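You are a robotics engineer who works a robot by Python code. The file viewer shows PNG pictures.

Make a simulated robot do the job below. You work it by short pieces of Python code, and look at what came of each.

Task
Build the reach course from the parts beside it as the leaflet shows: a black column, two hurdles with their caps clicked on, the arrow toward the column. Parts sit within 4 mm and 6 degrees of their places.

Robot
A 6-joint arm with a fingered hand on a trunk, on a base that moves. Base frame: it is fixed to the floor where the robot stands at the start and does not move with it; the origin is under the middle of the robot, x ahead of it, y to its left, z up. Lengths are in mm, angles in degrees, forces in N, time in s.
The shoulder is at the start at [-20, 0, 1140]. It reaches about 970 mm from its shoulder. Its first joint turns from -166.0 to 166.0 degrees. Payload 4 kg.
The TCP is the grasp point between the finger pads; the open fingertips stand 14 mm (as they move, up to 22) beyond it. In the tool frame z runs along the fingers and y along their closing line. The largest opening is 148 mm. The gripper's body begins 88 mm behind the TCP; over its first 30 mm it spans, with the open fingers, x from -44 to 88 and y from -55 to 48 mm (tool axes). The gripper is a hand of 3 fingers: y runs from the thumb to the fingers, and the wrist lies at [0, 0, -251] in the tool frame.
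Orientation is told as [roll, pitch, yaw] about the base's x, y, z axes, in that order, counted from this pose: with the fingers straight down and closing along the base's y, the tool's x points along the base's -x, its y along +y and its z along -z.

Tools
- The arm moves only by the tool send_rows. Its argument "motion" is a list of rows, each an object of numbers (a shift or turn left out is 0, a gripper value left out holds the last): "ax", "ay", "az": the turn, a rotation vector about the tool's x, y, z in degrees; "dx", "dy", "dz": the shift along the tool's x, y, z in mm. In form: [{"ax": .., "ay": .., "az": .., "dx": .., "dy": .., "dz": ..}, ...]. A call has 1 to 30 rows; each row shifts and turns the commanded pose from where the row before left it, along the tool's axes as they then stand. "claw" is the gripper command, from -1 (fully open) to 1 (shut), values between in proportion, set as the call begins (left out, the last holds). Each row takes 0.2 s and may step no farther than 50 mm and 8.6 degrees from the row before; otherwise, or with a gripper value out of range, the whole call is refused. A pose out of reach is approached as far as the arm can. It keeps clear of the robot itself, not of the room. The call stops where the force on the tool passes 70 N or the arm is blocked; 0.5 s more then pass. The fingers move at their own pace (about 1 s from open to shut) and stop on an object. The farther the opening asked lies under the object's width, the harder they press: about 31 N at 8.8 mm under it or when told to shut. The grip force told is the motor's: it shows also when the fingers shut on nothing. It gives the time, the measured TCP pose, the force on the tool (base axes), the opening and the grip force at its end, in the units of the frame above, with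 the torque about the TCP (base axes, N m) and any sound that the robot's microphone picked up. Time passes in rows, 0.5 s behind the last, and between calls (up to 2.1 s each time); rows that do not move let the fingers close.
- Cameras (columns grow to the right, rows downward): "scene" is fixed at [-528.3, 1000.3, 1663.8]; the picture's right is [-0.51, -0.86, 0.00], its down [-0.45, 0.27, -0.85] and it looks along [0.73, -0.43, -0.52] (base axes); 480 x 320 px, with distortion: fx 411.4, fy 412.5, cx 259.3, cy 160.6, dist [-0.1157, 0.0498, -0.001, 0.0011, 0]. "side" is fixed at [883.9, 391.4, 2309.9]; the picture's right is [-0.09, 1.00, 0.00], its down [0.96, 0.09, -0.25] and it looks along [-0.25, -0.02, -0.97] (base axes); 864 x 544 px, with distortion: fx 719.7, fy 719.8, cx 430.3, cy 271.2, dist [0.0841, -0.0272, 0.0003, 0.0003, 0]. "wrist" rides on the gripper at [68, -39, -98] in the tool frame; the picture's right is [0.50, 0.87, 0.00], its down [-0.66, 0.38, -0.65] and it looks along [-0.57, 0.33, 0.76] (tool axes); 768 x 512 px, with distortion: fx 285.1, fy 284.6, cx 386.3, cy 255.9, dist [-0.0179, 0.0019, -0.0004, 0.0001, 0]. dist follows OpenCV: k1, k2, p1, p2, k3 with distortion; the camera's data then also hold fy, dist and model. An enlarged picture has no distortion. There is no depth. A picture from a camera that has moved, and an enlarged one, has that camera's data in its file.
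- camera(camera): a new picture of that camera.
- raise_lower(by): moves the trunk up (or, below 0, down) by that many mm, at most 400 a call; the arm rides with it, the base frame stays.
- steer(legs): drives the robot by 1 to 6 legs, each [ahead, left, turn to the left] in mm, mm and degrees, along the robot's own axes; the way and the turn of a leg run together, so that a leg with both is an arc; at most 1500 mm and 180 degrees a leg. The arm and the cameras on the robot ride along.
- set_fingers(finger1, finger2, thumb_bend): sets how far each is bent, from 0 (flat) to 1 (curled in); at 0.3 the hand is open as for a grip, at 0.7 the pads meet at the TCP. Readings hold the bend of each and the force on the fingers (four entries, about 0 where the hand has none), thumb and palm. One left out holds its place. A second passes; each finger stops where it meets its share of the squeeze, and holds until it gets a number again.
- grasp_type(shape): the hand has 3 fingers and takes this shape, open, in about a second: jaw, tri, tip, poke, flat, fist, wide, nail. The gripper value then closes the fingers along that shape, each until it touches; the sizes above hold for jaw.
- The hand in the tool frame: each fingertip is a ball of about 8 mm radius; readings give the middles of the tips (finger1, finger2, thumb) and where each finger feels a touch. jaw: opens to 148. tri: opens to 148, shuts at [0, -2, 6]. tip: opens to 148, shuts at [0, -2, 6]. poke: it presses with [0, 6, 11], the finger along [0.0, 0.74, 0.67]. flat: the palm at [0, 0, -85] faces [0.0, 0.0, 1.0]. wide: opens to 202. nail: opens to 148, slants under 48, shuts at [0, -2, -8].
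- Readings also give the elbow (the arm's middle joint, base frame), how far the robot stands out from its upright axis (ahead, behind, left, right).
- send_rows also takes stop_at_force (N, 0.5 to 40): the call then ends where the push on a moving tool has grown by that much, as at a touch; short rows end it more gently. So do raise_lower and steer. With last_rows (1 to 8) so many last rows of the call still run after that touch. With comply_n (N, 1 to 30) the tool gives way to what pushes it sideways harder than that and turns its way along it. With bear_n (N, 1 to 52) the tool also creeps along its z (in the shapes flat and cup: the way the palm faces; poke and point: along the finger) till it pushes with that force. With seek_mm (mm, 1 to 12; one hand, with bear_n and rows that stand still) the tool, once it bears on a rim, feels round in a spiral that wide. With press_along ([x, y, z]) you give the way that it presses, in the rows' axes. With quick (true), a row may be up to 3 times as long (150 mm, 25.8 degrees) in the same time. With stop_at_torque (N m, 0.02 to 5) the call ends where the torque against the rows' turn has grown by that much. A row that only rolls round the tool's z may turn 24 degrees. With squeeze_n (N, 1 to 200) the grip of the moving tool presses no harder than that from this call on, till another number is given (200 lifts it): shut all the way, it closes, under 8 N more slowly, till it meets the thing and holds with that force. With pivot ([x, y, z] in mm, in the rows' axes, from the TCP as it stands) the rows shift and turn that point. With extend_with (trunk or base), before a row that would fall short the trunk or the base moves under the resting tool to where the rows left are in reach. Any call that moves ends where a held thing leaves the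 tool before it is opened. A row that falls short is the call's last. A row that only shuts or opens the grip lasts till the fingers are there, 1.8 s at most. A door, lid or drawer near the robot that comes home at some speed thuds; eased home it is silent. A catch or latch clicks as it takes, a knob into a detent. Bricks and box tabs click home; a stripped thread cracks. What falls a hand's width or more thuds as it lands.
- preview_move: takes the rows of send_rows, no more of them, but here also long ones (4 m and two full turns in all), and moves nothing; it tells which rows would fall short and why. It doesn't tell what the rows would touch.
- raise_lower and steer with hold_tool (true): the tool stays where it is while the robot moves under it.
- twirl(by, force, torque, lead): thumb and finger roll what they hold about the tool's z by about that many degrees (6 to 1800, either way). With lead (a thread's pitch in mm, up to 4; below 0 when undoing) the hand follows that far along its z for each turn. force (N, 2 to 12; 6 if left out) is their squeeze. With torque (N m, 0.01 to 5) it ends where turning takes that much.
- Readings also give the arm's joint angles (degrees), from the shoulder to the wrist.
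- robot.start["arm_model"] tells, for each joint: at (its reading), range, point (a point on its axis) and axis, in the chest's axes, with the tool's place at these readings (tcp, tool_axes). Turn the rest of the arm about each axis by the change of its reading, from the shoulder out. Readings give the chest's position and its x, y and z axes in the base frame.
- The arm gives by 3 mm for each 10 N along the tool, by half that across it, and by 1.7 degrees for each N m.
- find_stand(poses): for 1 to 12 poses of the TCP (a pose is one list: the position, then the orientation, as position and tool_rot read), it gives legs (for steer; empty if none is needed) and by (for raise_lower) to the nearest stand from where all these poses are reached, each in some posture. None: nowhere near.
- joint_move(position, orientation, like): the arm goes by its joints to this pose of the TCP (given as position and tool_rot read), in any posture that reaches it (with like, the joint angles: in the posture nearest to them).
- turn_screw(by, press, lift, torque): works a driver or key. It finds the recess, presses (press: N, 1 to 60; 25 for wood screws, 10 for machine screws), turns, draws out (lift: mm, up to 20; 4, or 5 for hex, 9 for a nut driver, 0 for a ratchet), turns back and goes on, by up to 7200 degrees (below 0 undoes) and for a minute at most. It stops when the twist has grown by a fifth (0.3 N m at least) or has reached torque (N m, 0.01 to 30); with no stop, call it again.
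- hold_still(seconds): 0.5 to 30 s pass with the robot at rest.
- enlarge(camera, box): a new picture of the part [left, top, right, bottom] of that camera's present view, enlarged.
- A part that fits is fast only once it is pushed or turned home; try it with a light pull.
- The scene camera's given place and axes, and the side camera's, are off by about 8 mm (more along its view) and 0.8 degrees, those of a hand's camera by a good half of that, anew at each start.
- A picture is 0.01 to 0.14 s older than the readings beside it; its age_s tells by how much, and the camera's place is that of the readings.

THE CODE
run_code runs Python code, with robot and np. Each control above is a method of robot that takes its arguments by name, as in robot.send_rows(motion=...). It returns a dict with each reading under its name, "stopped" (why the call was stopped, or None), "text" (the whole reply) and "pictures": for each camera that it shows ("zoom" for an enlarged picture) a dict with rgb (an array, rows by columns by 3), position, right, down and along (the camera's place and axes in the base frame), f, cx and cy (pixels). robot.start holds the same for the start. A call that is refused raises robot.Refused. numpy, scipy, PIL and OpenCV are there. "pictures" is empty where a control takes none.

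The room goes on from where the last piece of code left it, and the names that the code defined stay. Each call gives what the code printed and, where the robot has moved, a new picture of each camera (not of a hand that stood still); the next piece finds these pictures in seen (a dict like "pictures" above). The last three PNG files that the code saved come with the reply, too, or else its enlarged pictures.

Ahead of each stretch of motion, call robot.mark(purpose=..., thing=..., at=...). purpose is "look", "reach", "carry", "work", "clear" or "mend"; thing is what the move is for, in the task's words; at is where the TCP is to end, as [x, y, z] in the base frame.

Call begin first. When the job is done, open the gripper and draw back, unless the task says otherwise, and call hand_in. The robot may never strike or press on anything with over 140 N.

Request:
begin()

```text
The code runs in /workdir/runs/start0.
t: 0.0
position: [345.3, -224.2, 1019.0]
tool_rot: [-0.1, -0.1, -0.1]
contact_force: [0.0, -0.9, -0.1]
ft_torque: [-0.03, -0.01, 0.0]
grip_width: 147.6
finger_force: 0.0
shape: jaw
bend: [0.3, 0.3, 0.3]
finger forces: [0.0, 0.0, 0.0, 0.0, 0.1, 0.0]
fingertips: [[71.4, 41.1, 6.1], [-70.8, 41.7, 6.3], [-0.7, -82.1, 6.0]]
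joint angles: [32.8, 12.6, 0.0, 115.9, 5.0, 46.0, -126.2]
elbow: [119.4, -63.2, 1481.2]
trunk travel left (down, up): [-288.0, 29.0]
robot x, y, heading: [-0.4, -0.3, -0.3]
stands out: [428.0, 267.0, 335.0, 315.0]
chest position: [-50.3, -0.0, 1144.2]
chest axes: [[0.9932, 0.0, -0.1161], [0.0, 1.0, 0.0], [0.1161, 0.0, 0.9932]]
at 0 s; pictures: scene, wrist, side
```

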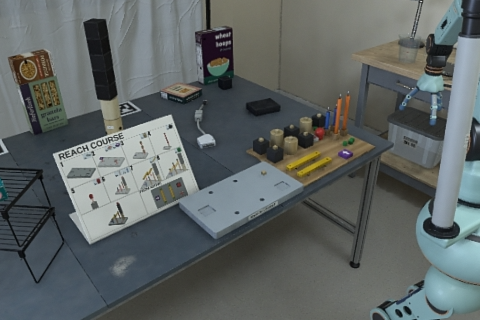

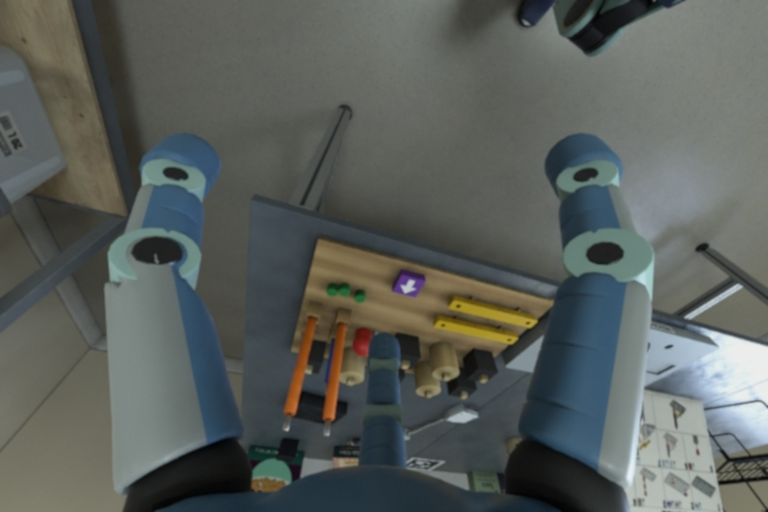

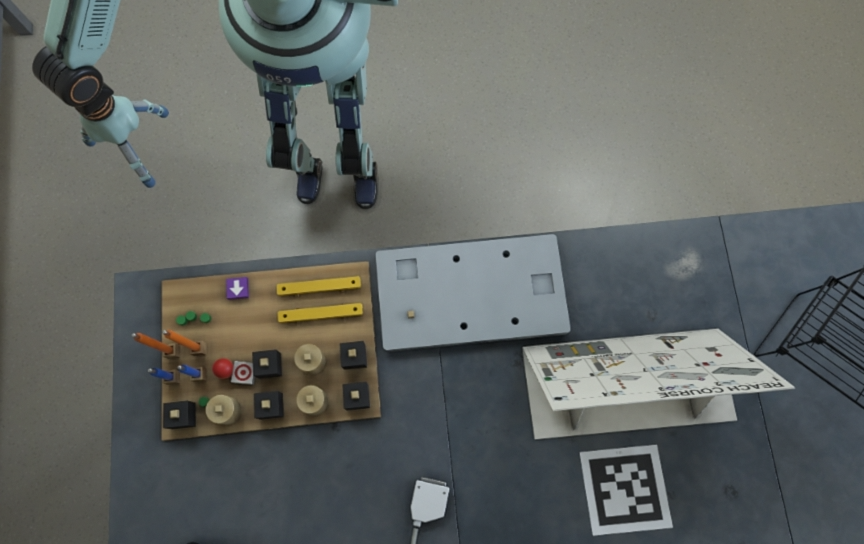

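```python
from PIL import Image
import cv2, json
print(robot.start.keys())
print(robot.start['text'])
print(robot.start.get('arm_model'))
r=robot.enlarge(camera='scene',box=[45,105,205,250])
z=r['pictures']['zoom']; print({k:v for k,v in z.items() if k!='rgb'}, z['rgb'].shape)
Image.fromarray(z['rgb']).save('a.png')
print(r['text'])
```

```text
dict_keys(['stopped', 'text', 't', 'position', 'tool_rot', 'contact_force', 'ft_torque', 'grip_width', 'finger_force', 'shape', 'bend', 'finger forces', 'fingertips', 'joint angles', 'elbow', 'trunk travel left (down, up)', 'robot x, y, heading', 'stands out', 'chest position', 'chest axes', 'pictures', 'arm_model'])
t: 0.0
position: [345.3, -224.2, 1019.0]
tool_rot: [-0.1, -0.1, -0.1]
contact_force: [0.0, -0.9, -0.1]
ft_torque: [-0.03, -0.01, 0.0]
grip_width: 147.6
finger_force: 0.0
shape: jaw
bend: [0.3, 0.3, 0.3]
finger forces: [0.0, 0.0, 0.0, 0.0, 0.1, 0.0]
fingertips: [[71.4, 41.1, 6.1], [-70.8, 41.7, 6.3], [-0.7, -82.1, 6.0]]
joint angles: [32.8, 12.6, 0.0, 115.9, 5.0, 46.0, -126.2]
elbow: [119.4, -63.2, 1481.2]
trunk travel left (down, up): [-288.0, 29.0]
robot x, y, heading: [-0.4, -0.3, -0.3]
stands out: [428.0, 267.0, 335.0, 315.0]
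chest position: [-50.3, -0.0, 1144.2]
chest axes: [[0.9932, 0.0, -0.1161], [0.0, 1.0, 0.0], [0.1161, 0.0, 0.9932]]
{'at': [32.84, 12.64, 0.0, 115.88, 5.02, 45.96, -126.15], 'range': [[-164.0, 164.0], [-84.0, 118.0], [0.0, 0.0], [2.0, 147.0], [-164.0, 164.0], [-115.0, 115.0], [-172.0, 172.0]], 'point': [[30.0, 0.0, -167.5], [30.0, 0.0, 0.0], [50.7, -13.3, 109.6], [130.0, -64.6, 357.0], [222.6, -124.3, 317.9], [377.1, -224.0, 171.5], [385.2, -224.0, 102.0]], 'axis': [[0.0, 0.0, -1.0], [0.5423, 0.8402, 0.0], [0.0, 0.0, 0.0], [0.5423, 0.8402, 0.0], [0.6573, -0.4243, -0.6228], [0.586, 0.8074, 0.0685], [0.1163, -0.0002, -0.9932]], 'slides': [False, False, False, False, False, False, False], 'tcp': [406.2, -224.1, -77.5], 'tool_axes': [[-0.9932, 0.0001, -0.1163], [0.0002, 1.0, -0.0002], [0.1163, -0.0002, -0.9932]]}
{'position': array([-528.3, 1000.3, 1663.8]), 'right': array([-0.5085, -0.861 ,  0.    ]), 'down': array([-0.4494,  0.2654, -0.853 ]), 'along': array([ 0.7345, -0.4338, -0.5219]), 'f': 879.2, 'cx': 535.6, 'cy': 122.1, 'age_s': 0.024} (320, 480, 3)
2.14 times; it has an f, cx and cy of its own
at 0 s; pictures: a.png
```

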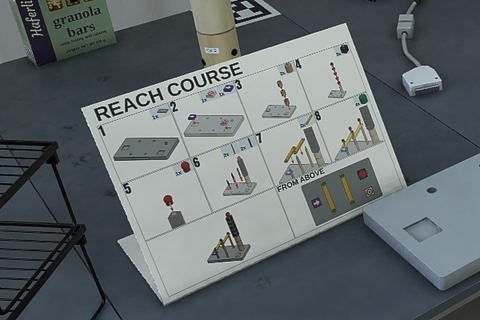

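```python
def zoom(cam,box,name=None,scale=2):
    r=robot.enlarge(camera=cam,box=box)
    z=r['pictures']['zoom']
    if name:
        im=Image.fromarray(z['rgb'])
        if scale!=1: im=im.resize((int(im.width*scale),int(im.height*scale)),Image.LANCZOS)
        im.save(name)
    print(r['text'].split('\n')[0], z['rgb'].shape)
    return z
zoom('scene',[60,135,140,188],'a.png')
zoom('scene',[115,115,195,168],'b.png')
zoom('scene',[120,150,200,203],'c.png')
```

```text
5.68 times; it has an f, cx and cy of its own (320, 480, 3)
5.84 times; it has an f, cx and cy of its own (320, 480, 3)
5.86 times; it has an f, cx and cy of its own (320, 480, 3)
at 0 s; pictures: a.png, b.png, c.png
```

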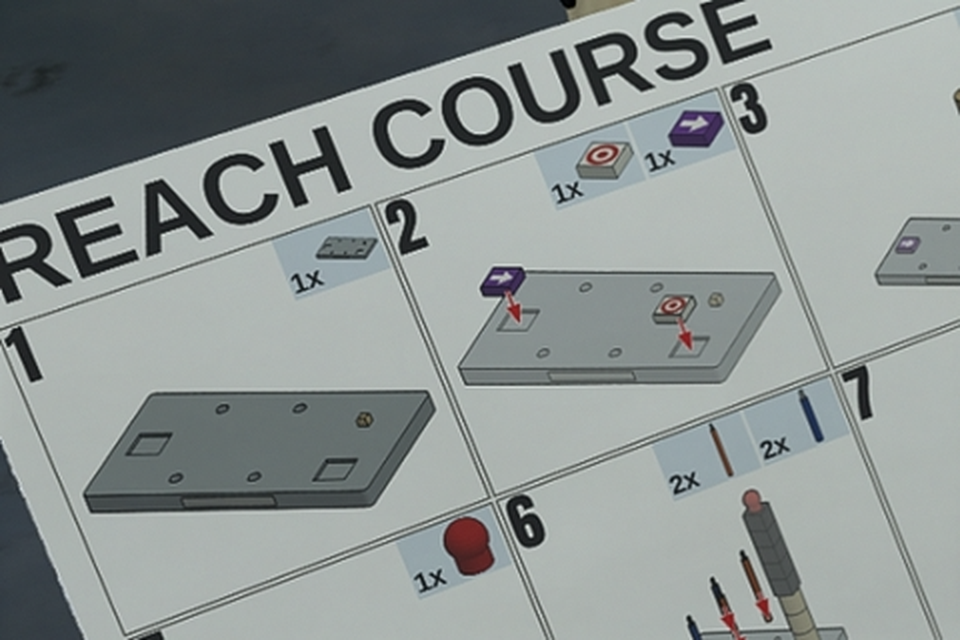

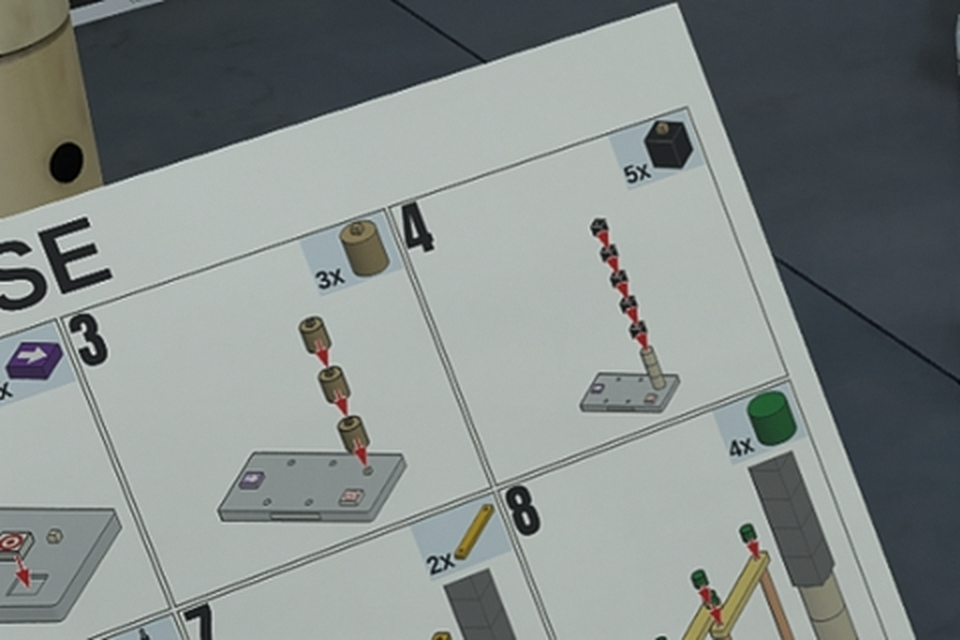

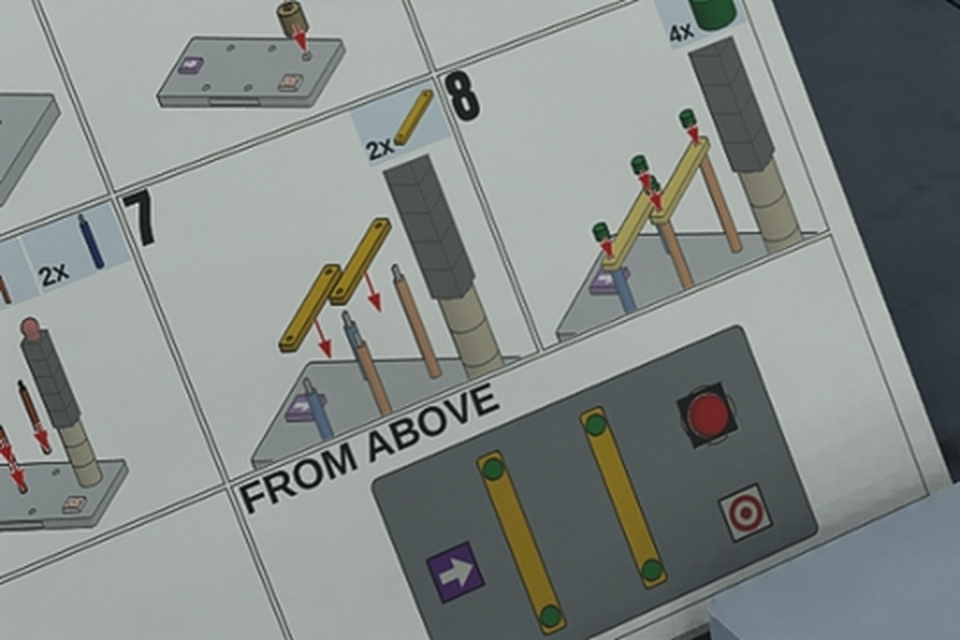

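```python
zoom('scene',[70,160,150,213],'a.png')
zoom('scene',[80,190,160,243],'b.png')
zoom('scene',[125,170,205,223],'c.png')
```

```text
5.70 times; it has an f, cx and cy of its own (320, 480, 3)
5.70 times; it has an f, cx and cy of its own (320, 480, 3)
5.85 times; it has an f, cx and cy of its own (320, 480, 3)
at 0 s; pictures: a.png, b.png, c.png
```

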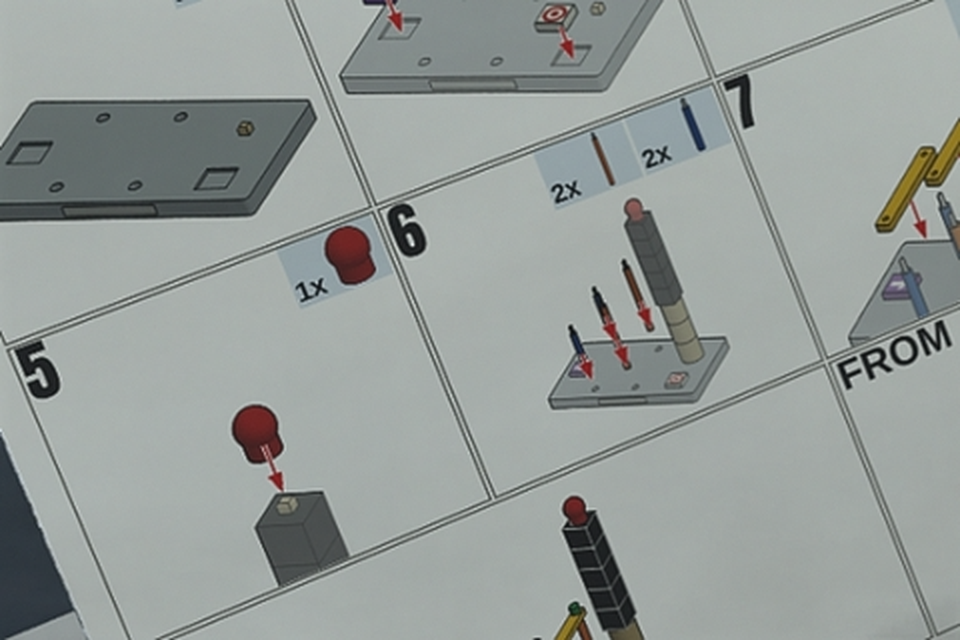

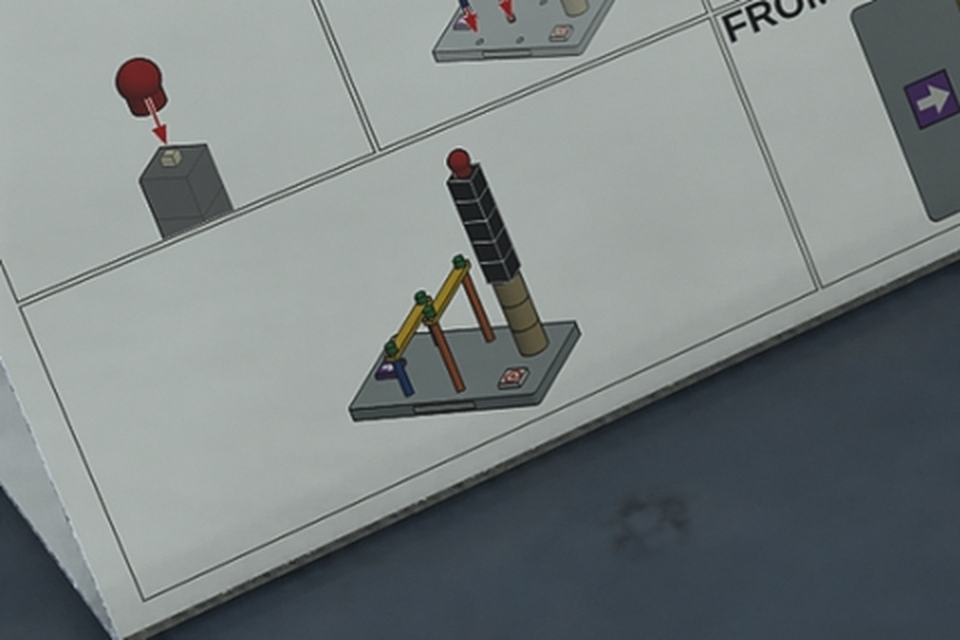

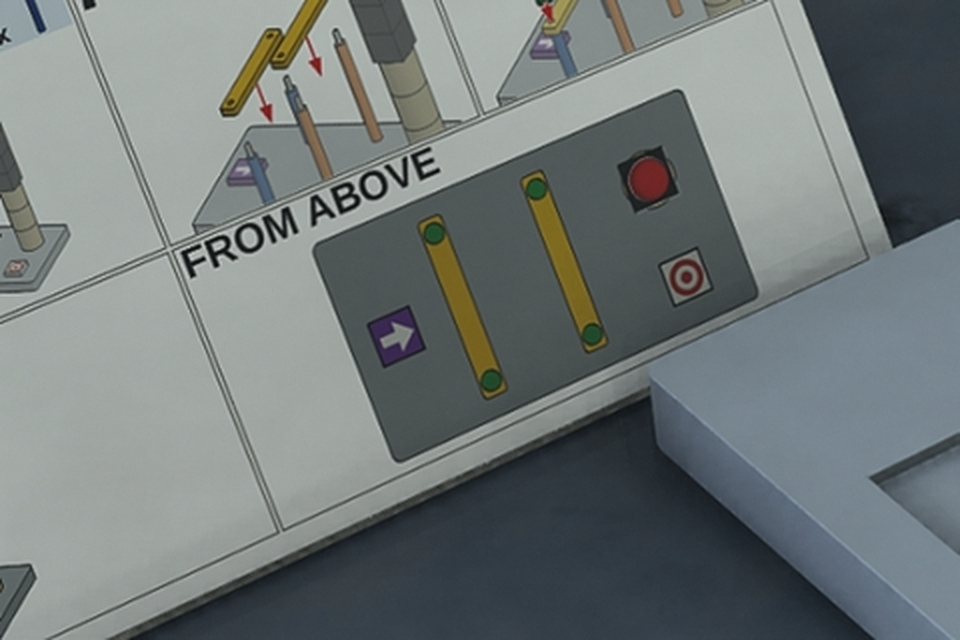

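```python
zoom('side',[120,250,400,450],'a.png',1.5)
zoom('side',[360,215,590,365],'b.png',1.5)
zoom('scene',[235,80,385,185],'c.png',2.5)
```

```text
2.73 times; it has an f, cx and cy of its own (544, 864, 3)
3.63 times; it has an f, cx and cy of its own (544, 864, 3)
3.02 times; it has an f, cx and cy of its own (320, 480, 3)
at 0 s; pictures: a.png, b.png, c.png
```

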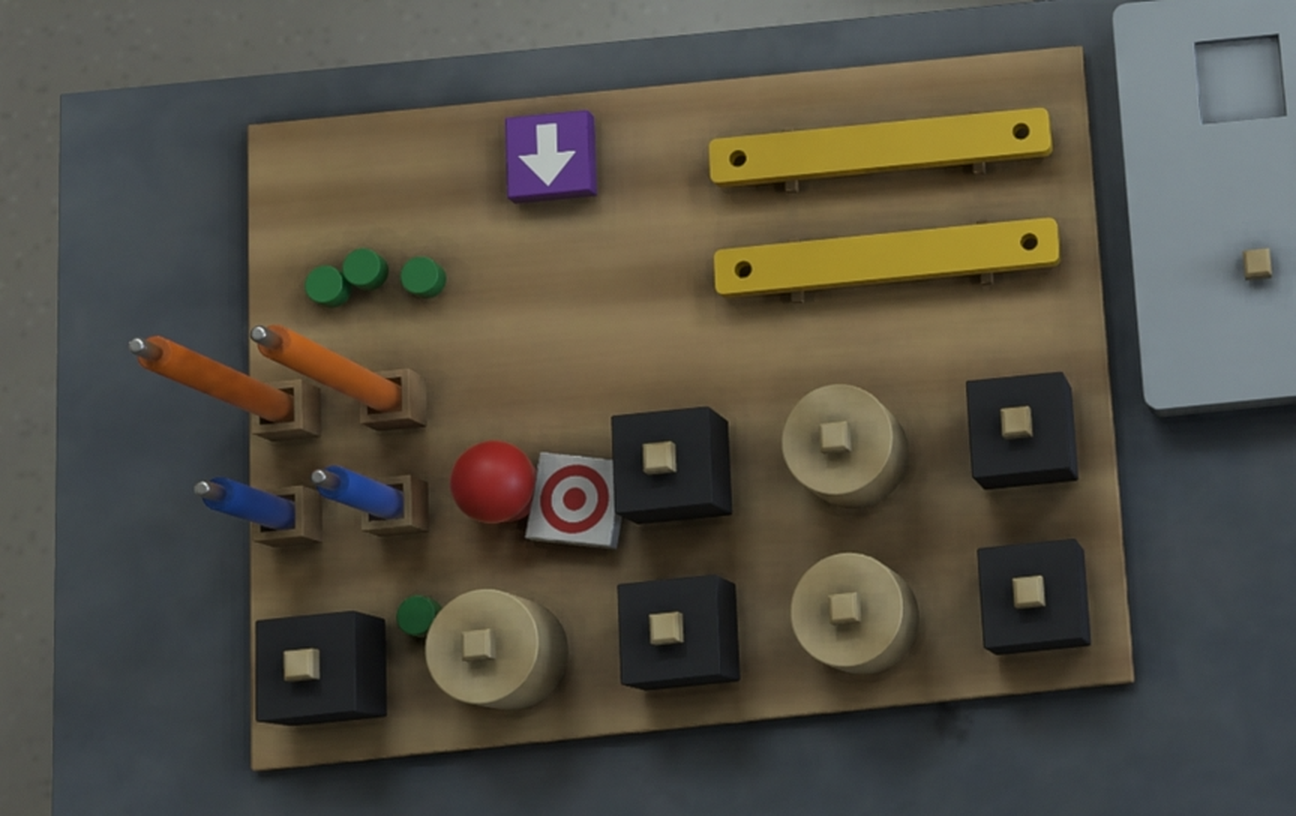

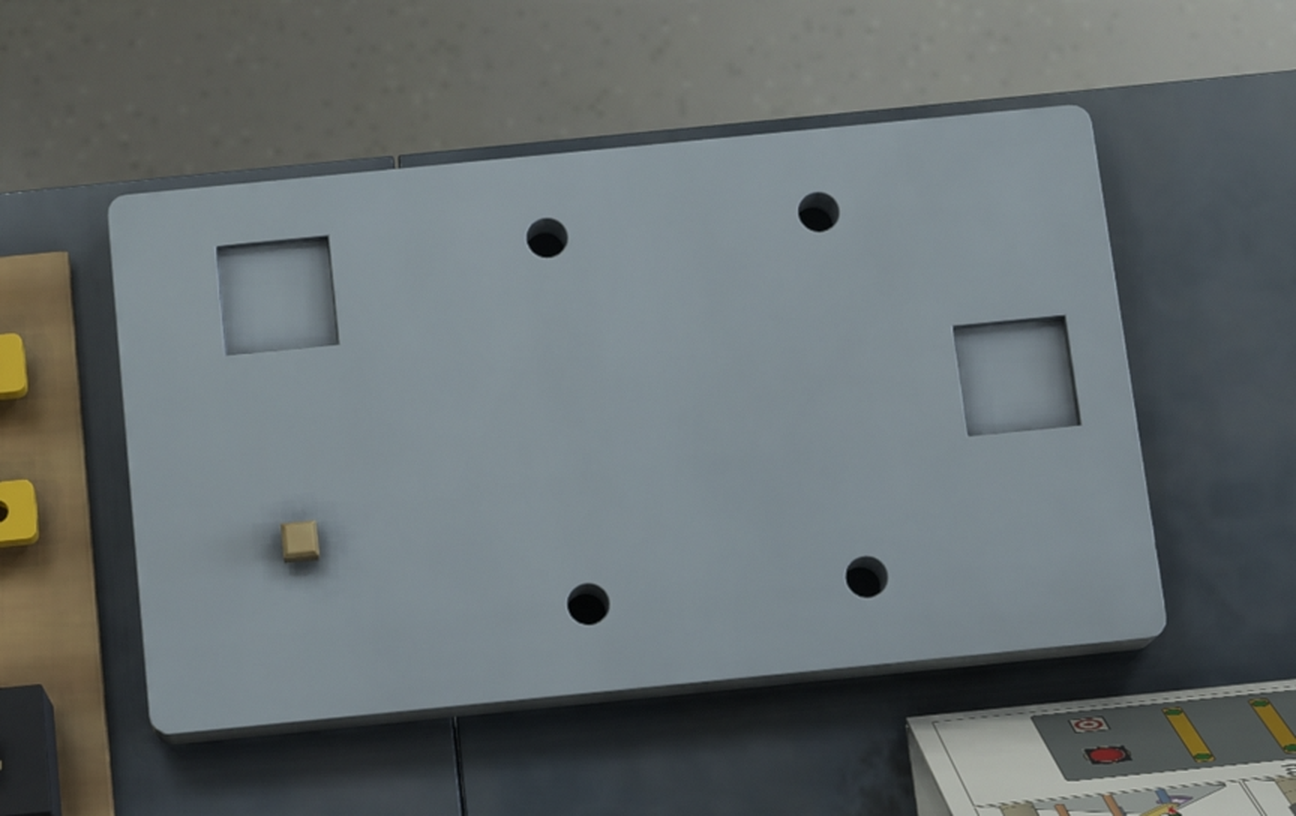

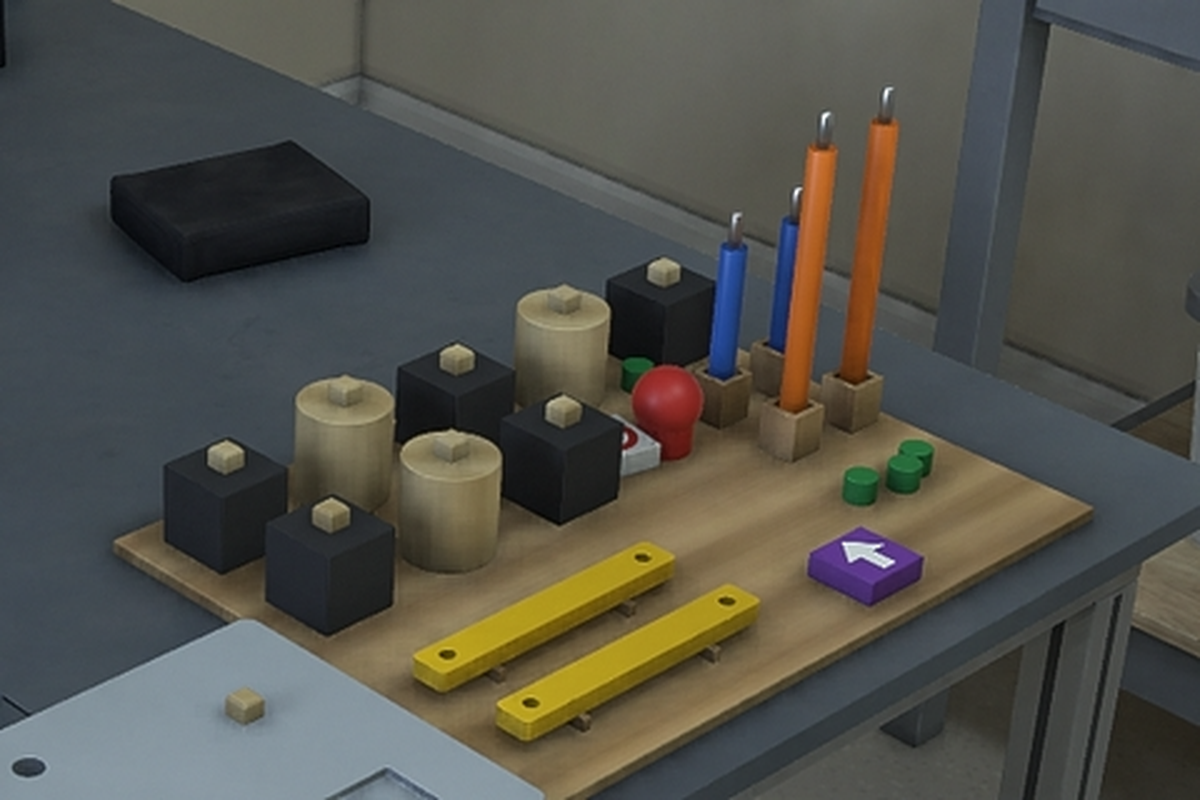

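```python
import pickle
Z={}
def zz(key,cam,box,save=None,scale=1):
    z=zoom(cam,box,save,scale); Z[key]=z; return z
for k,v in robot.start['pictures'].items():
    print(k,{a:b for a,b in v.items() if a!='rgb'})
zz('s1','side',[125,270,269,360.7],'a.png',1.5)
zz('s2','side',[140,345,284,435.7],'b.png',1.5)
zz('s3','side',[245,335,389,425.7],'c.png',1.5)
```

```text
scene {'position': array([-528.3, 1000.3, 1663.8]), 'right': array([-0.5085, -0.861 ,  0.    ]), 'down': array([-0.4494,  0.2654, -0.853 ]), 'along': array([ 0.7345, -0.4338, -0.5219]), 'f': 411.4, 'cx': 259.3, 'cy': 160.6, 'fy': 412.5, 'dist': array([-0.1157,  0.0498, -0.001 ,  0.0011,  0.    ]), 'model': 'radial', 'age_s': 0.024}
wrist {'position': array([ 277.2, -263.3, 1117.3]), 'right': array([-4.999e-01,  8.661e-01,  5.000e-04]), 'down': array([0.6549, 0.3777, 0.6546]), 'along': array([ 0.5669,  0.3276, -0.756 ]), 'f': 285.1, 'cx': 386.3, 'cy': 255.9, 'fy': 284.6, 'dist': array([-0.0179,  0.0019, -0.0004,  0.0001,  0.    ]), 'model': 'radial', 'age_s': 0.039}
side {'position': array([ 883.9,  391.4, 2309.9]), 'right': array([-0.0916,  0.9958,  0.    ]), 'down': array([ 0.9644,  0.0887, -0.249 ]), 'along': array([-0.248 , -0.0228, -0.9685]), 'f': 719.7, 'cx': 430.3, 'cy': 271.2, 'fy': 719.8, 'dist': array([ 0.0841, -0.0272,  0.0003,  0.0003,  0.    ]), 'model': 'radial', 'age_s': 0.036}
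6.03 times; it has an f, cx and cy of its own (544, 864, 3)
6.01 times; it has an f, cx and cy of its own (544, 864, 3)
6.01 times; it has an f, cx and cy of its own (544, 864, 3)
at 0 s; pictures: a.png, b.png, c.png
```

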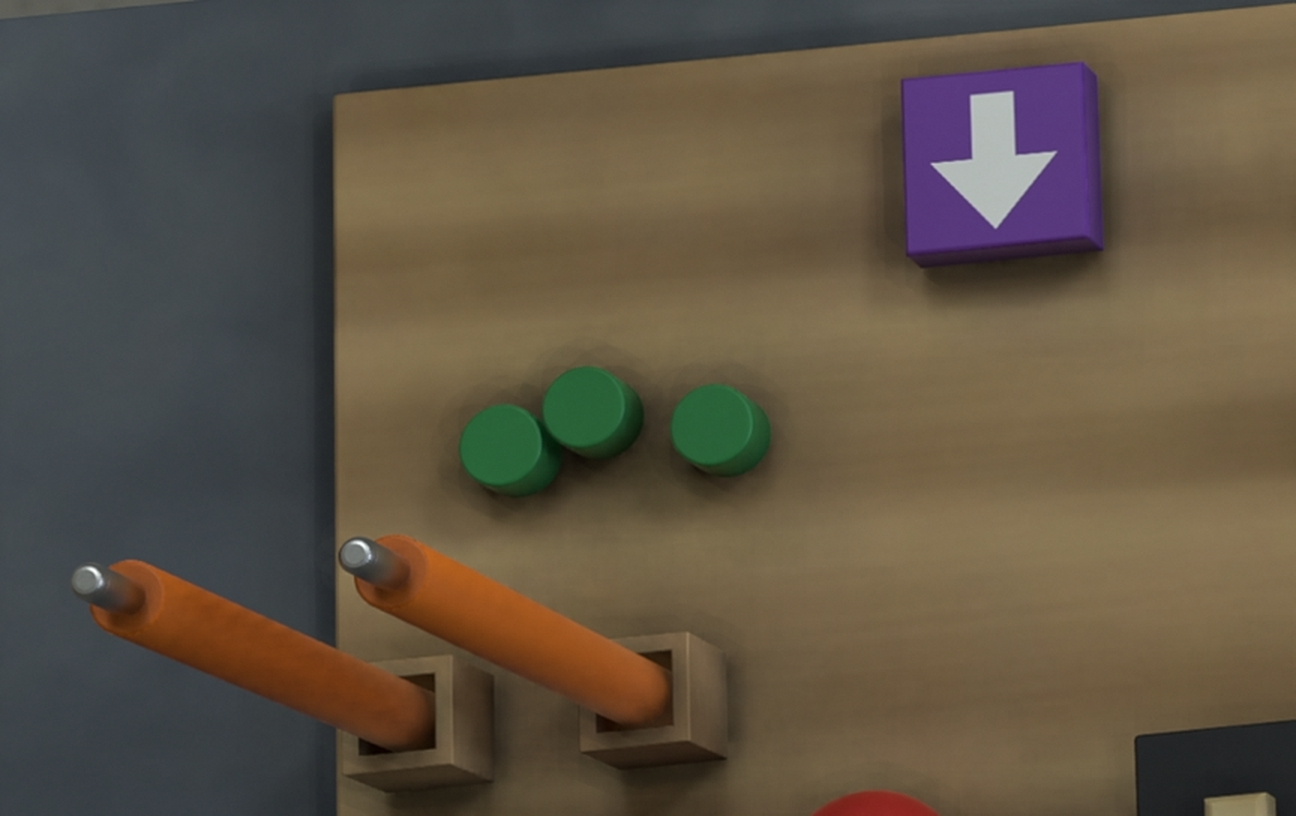

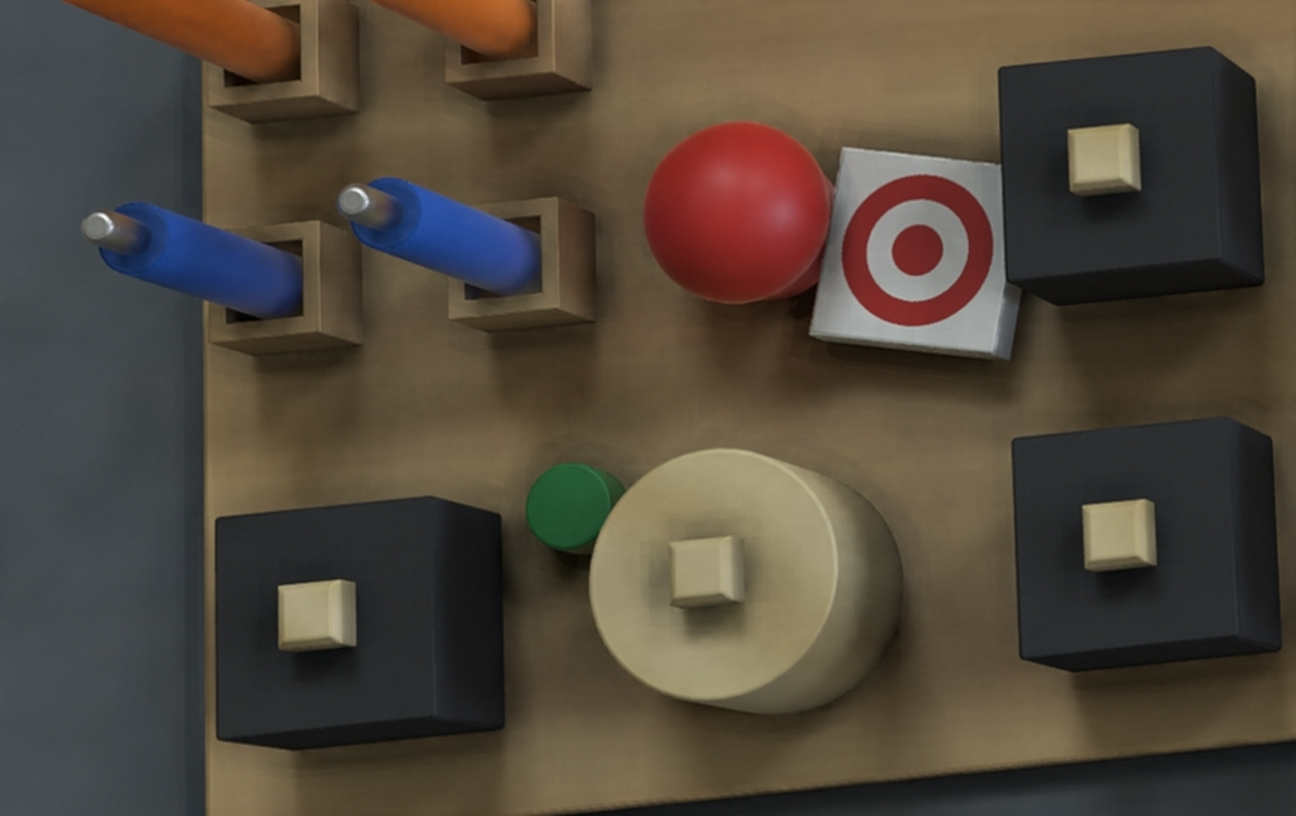

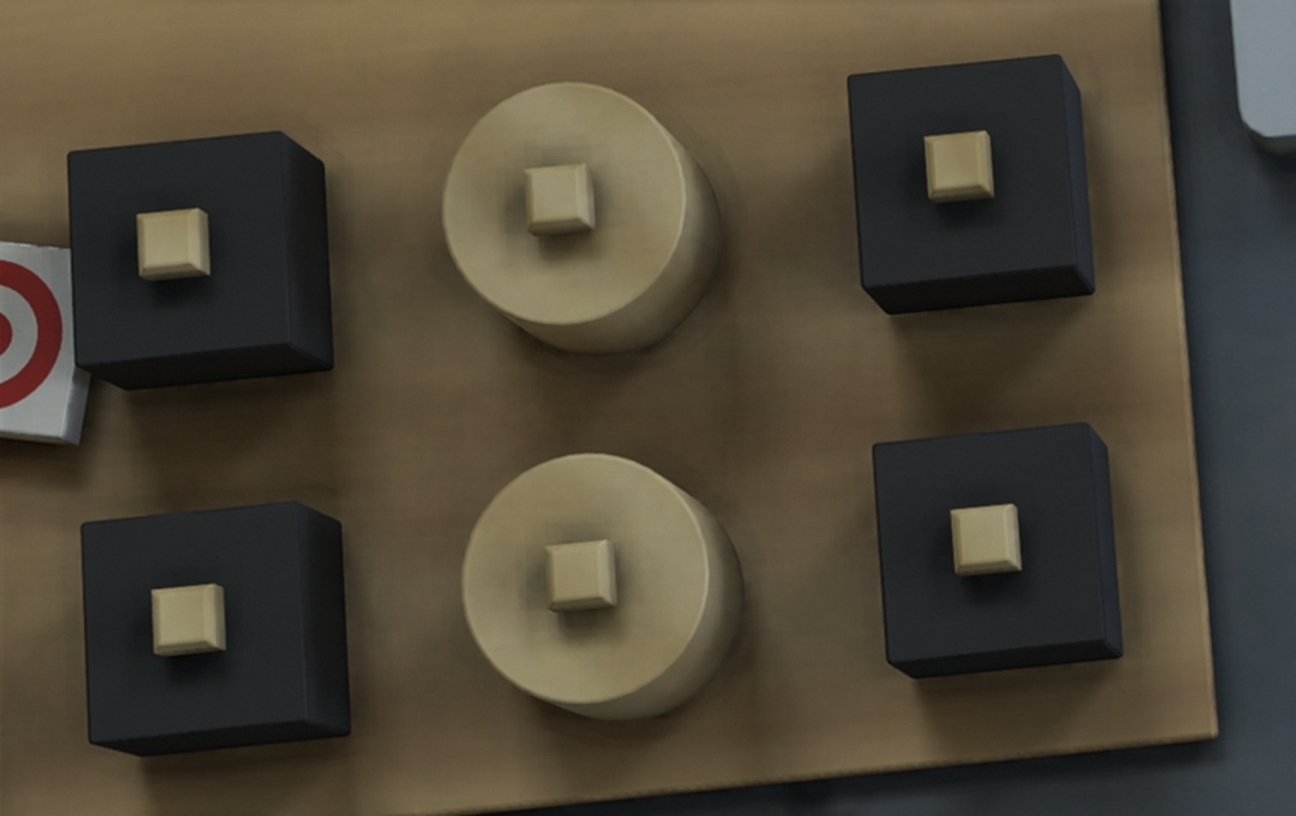

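```python
zz('s4','side',[250,250,394,340.7],'a.png',1.5)
zz('s5','side',[365,240,509,355],'b.png',1.5)
zz('s6','side',[440,225,584,345],'c.png',1.5)
```

```text
6.01 times; it has an f, cx and cy of its own (544, 864, 3)
4.74 times; it has an f, cx and cy of its own (544, 864, 3)
4.54 times; it has an f, cx and cy of its own (544, 864, 3)
at 0 s; pictures: a.png, b.png, c.png
```

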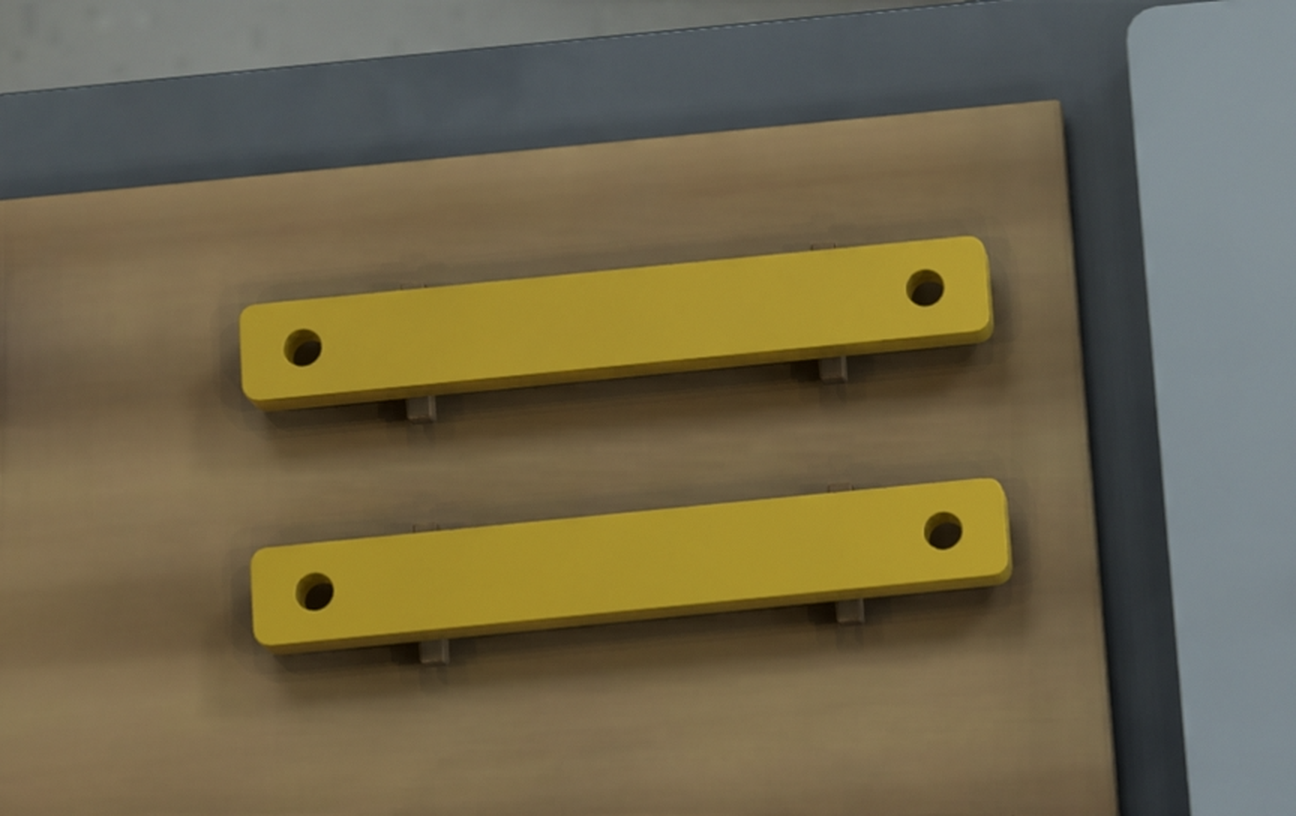

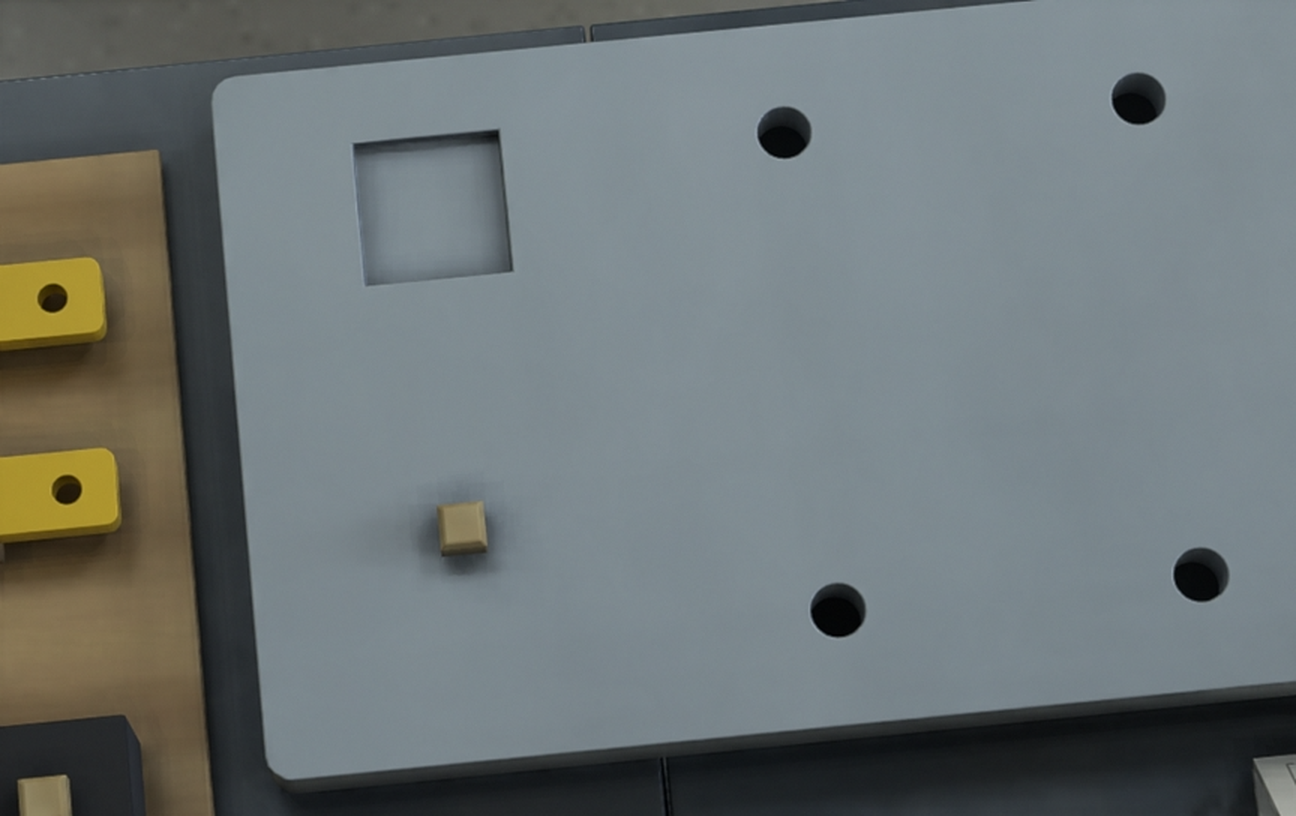

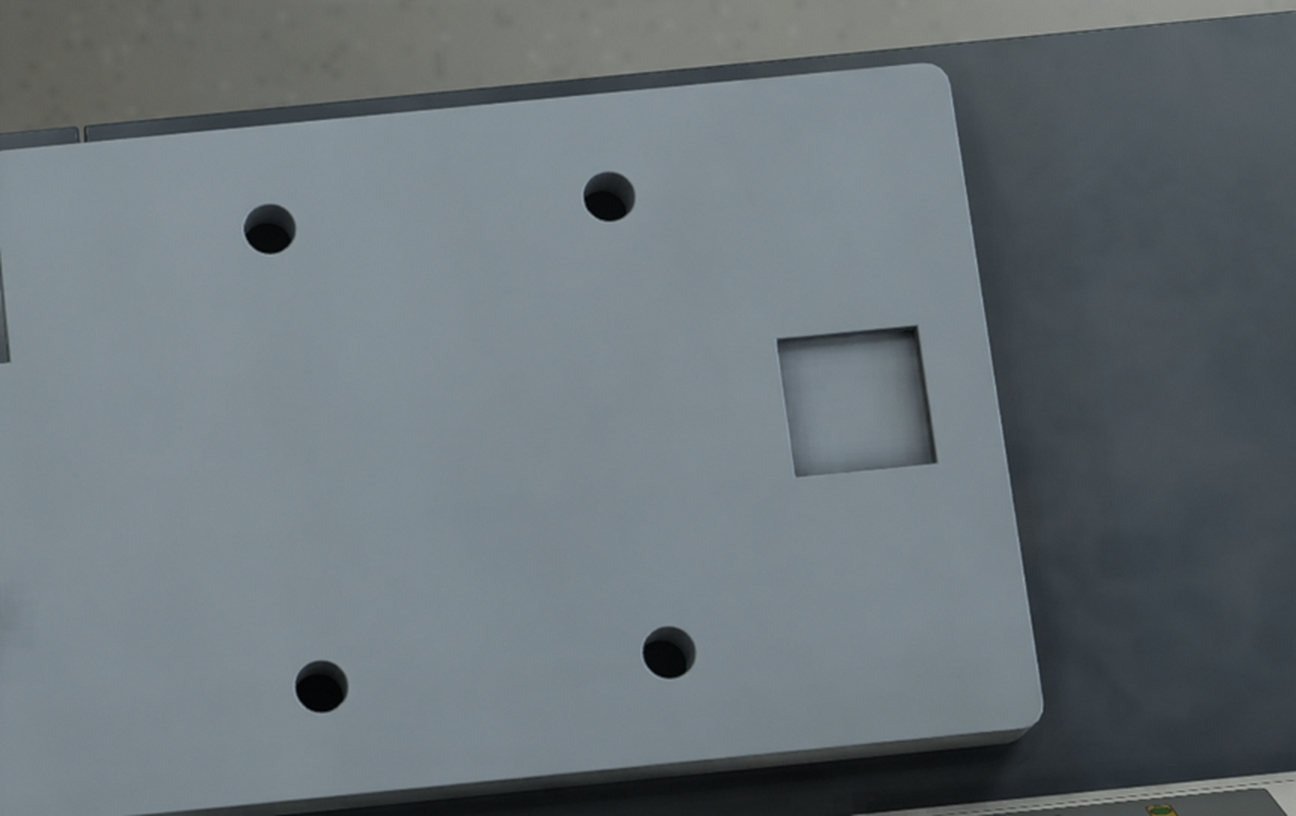

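```python
zz('c1','scene',[295,88,375,150],'a.png',2.5)
zz('c2','scene',[243,112,323,182],'b.png',2.5)
zz('c3','scene',[175,158,305,242],'c.png',2.5)
```

```text
5.11 times; it has an f, cx and cy of its own (320, 480, 3)
4.57 times; it has an f, cx and cy of its own (320, 480, 3)
3.66 times; it has an f, cx and cy of its own (320, 480, 3)
at 0 s; pictures: a.png, b.png, c.png
```

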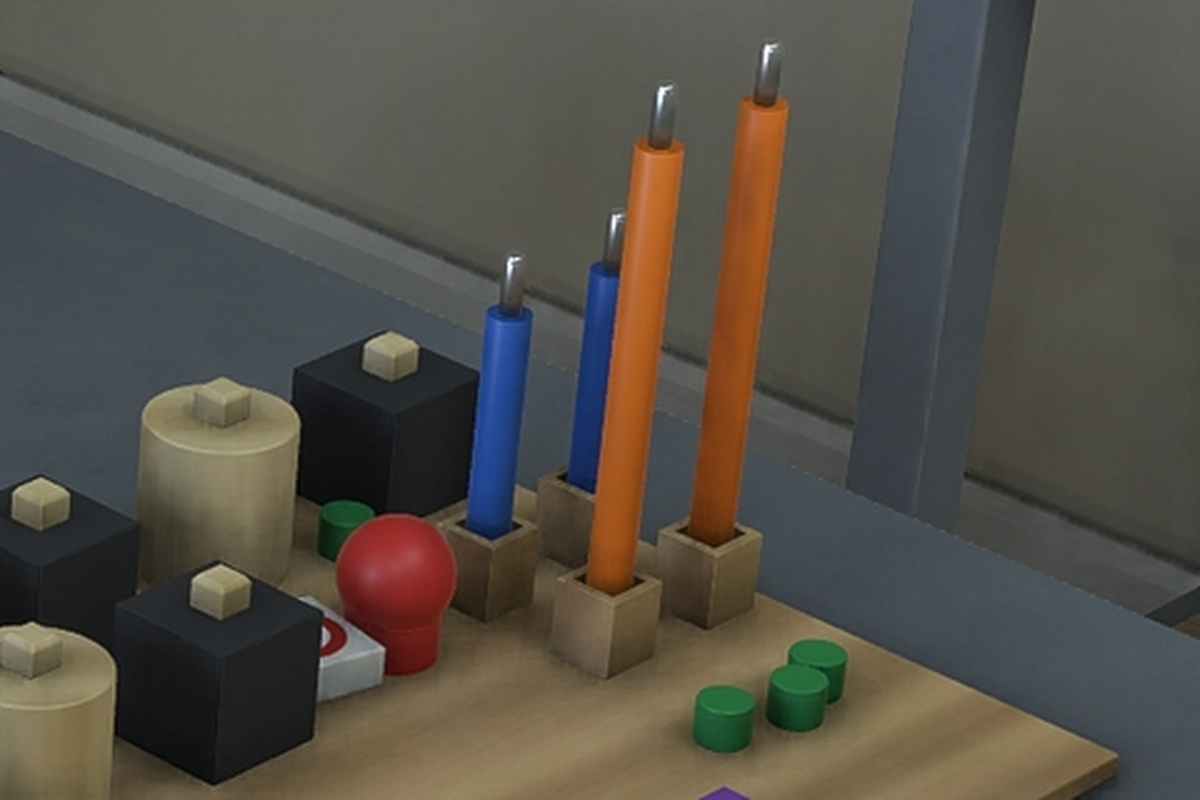

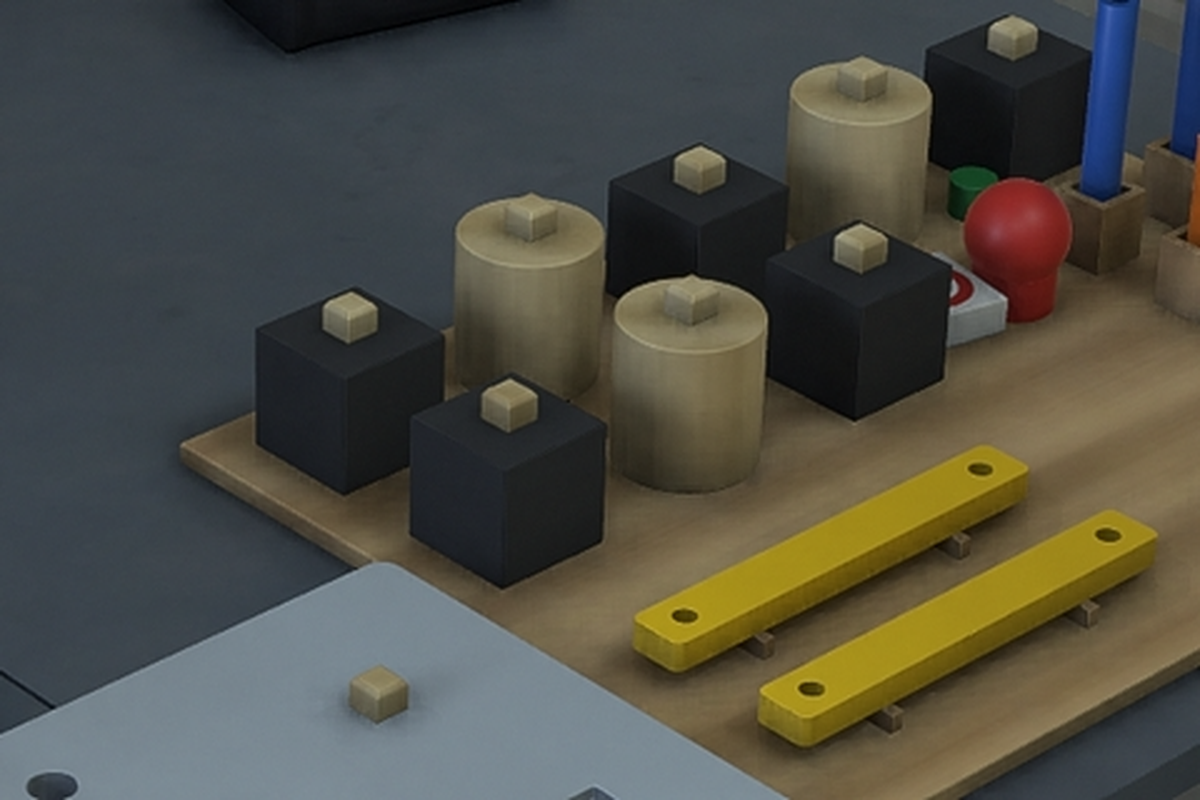

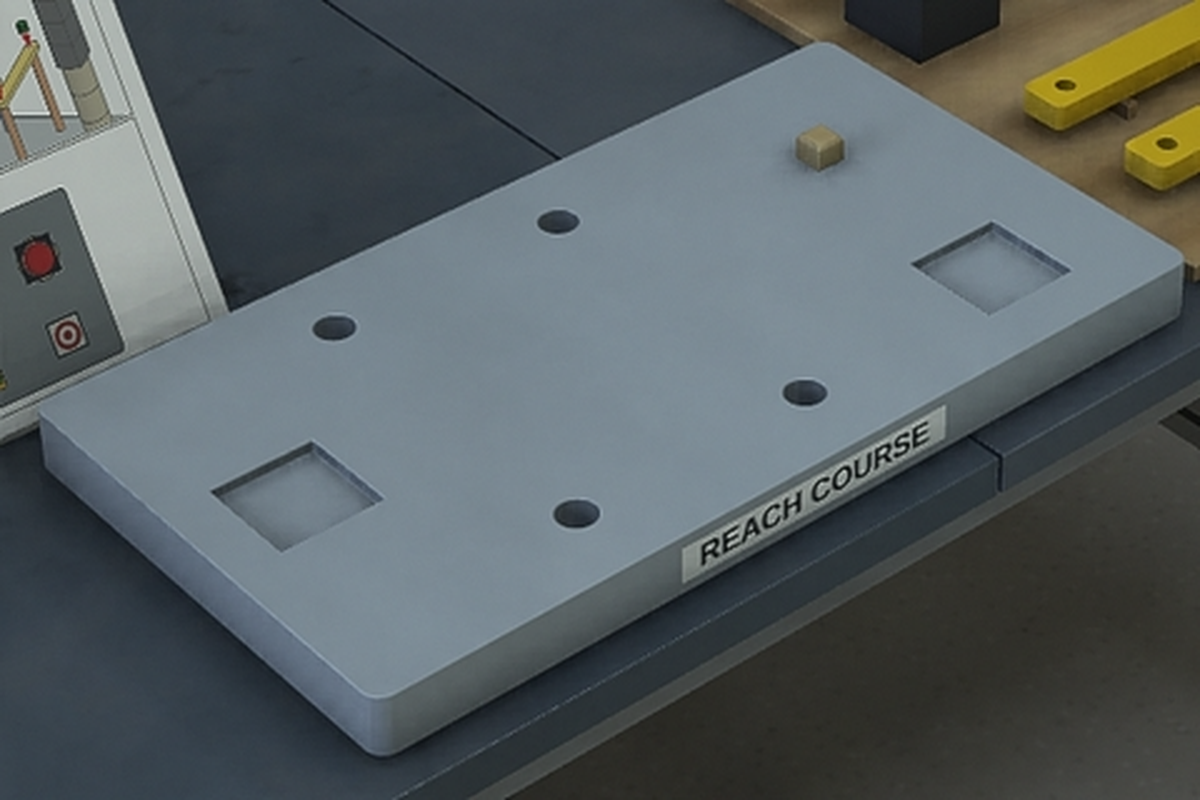

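```python
zz('w1','wrist',[280,230,450,343],'a.png',1.5)
zz('w2','wrist',[400,270,570,400],'b.png',1.5)
zz('w3','wrist',[270,320,440,445],'c.png',1.5)
```

```text
4.50 times; it has an f, cx and cy of its own (512, 768, 3)
3.88 times; it has an f, cx and cy of its own (512, 768, 3)
4.02 times; it has an f, cx and cy of its own (512, 768, 3)
at 0 s; pictures: a.png, b.png, c.png
```

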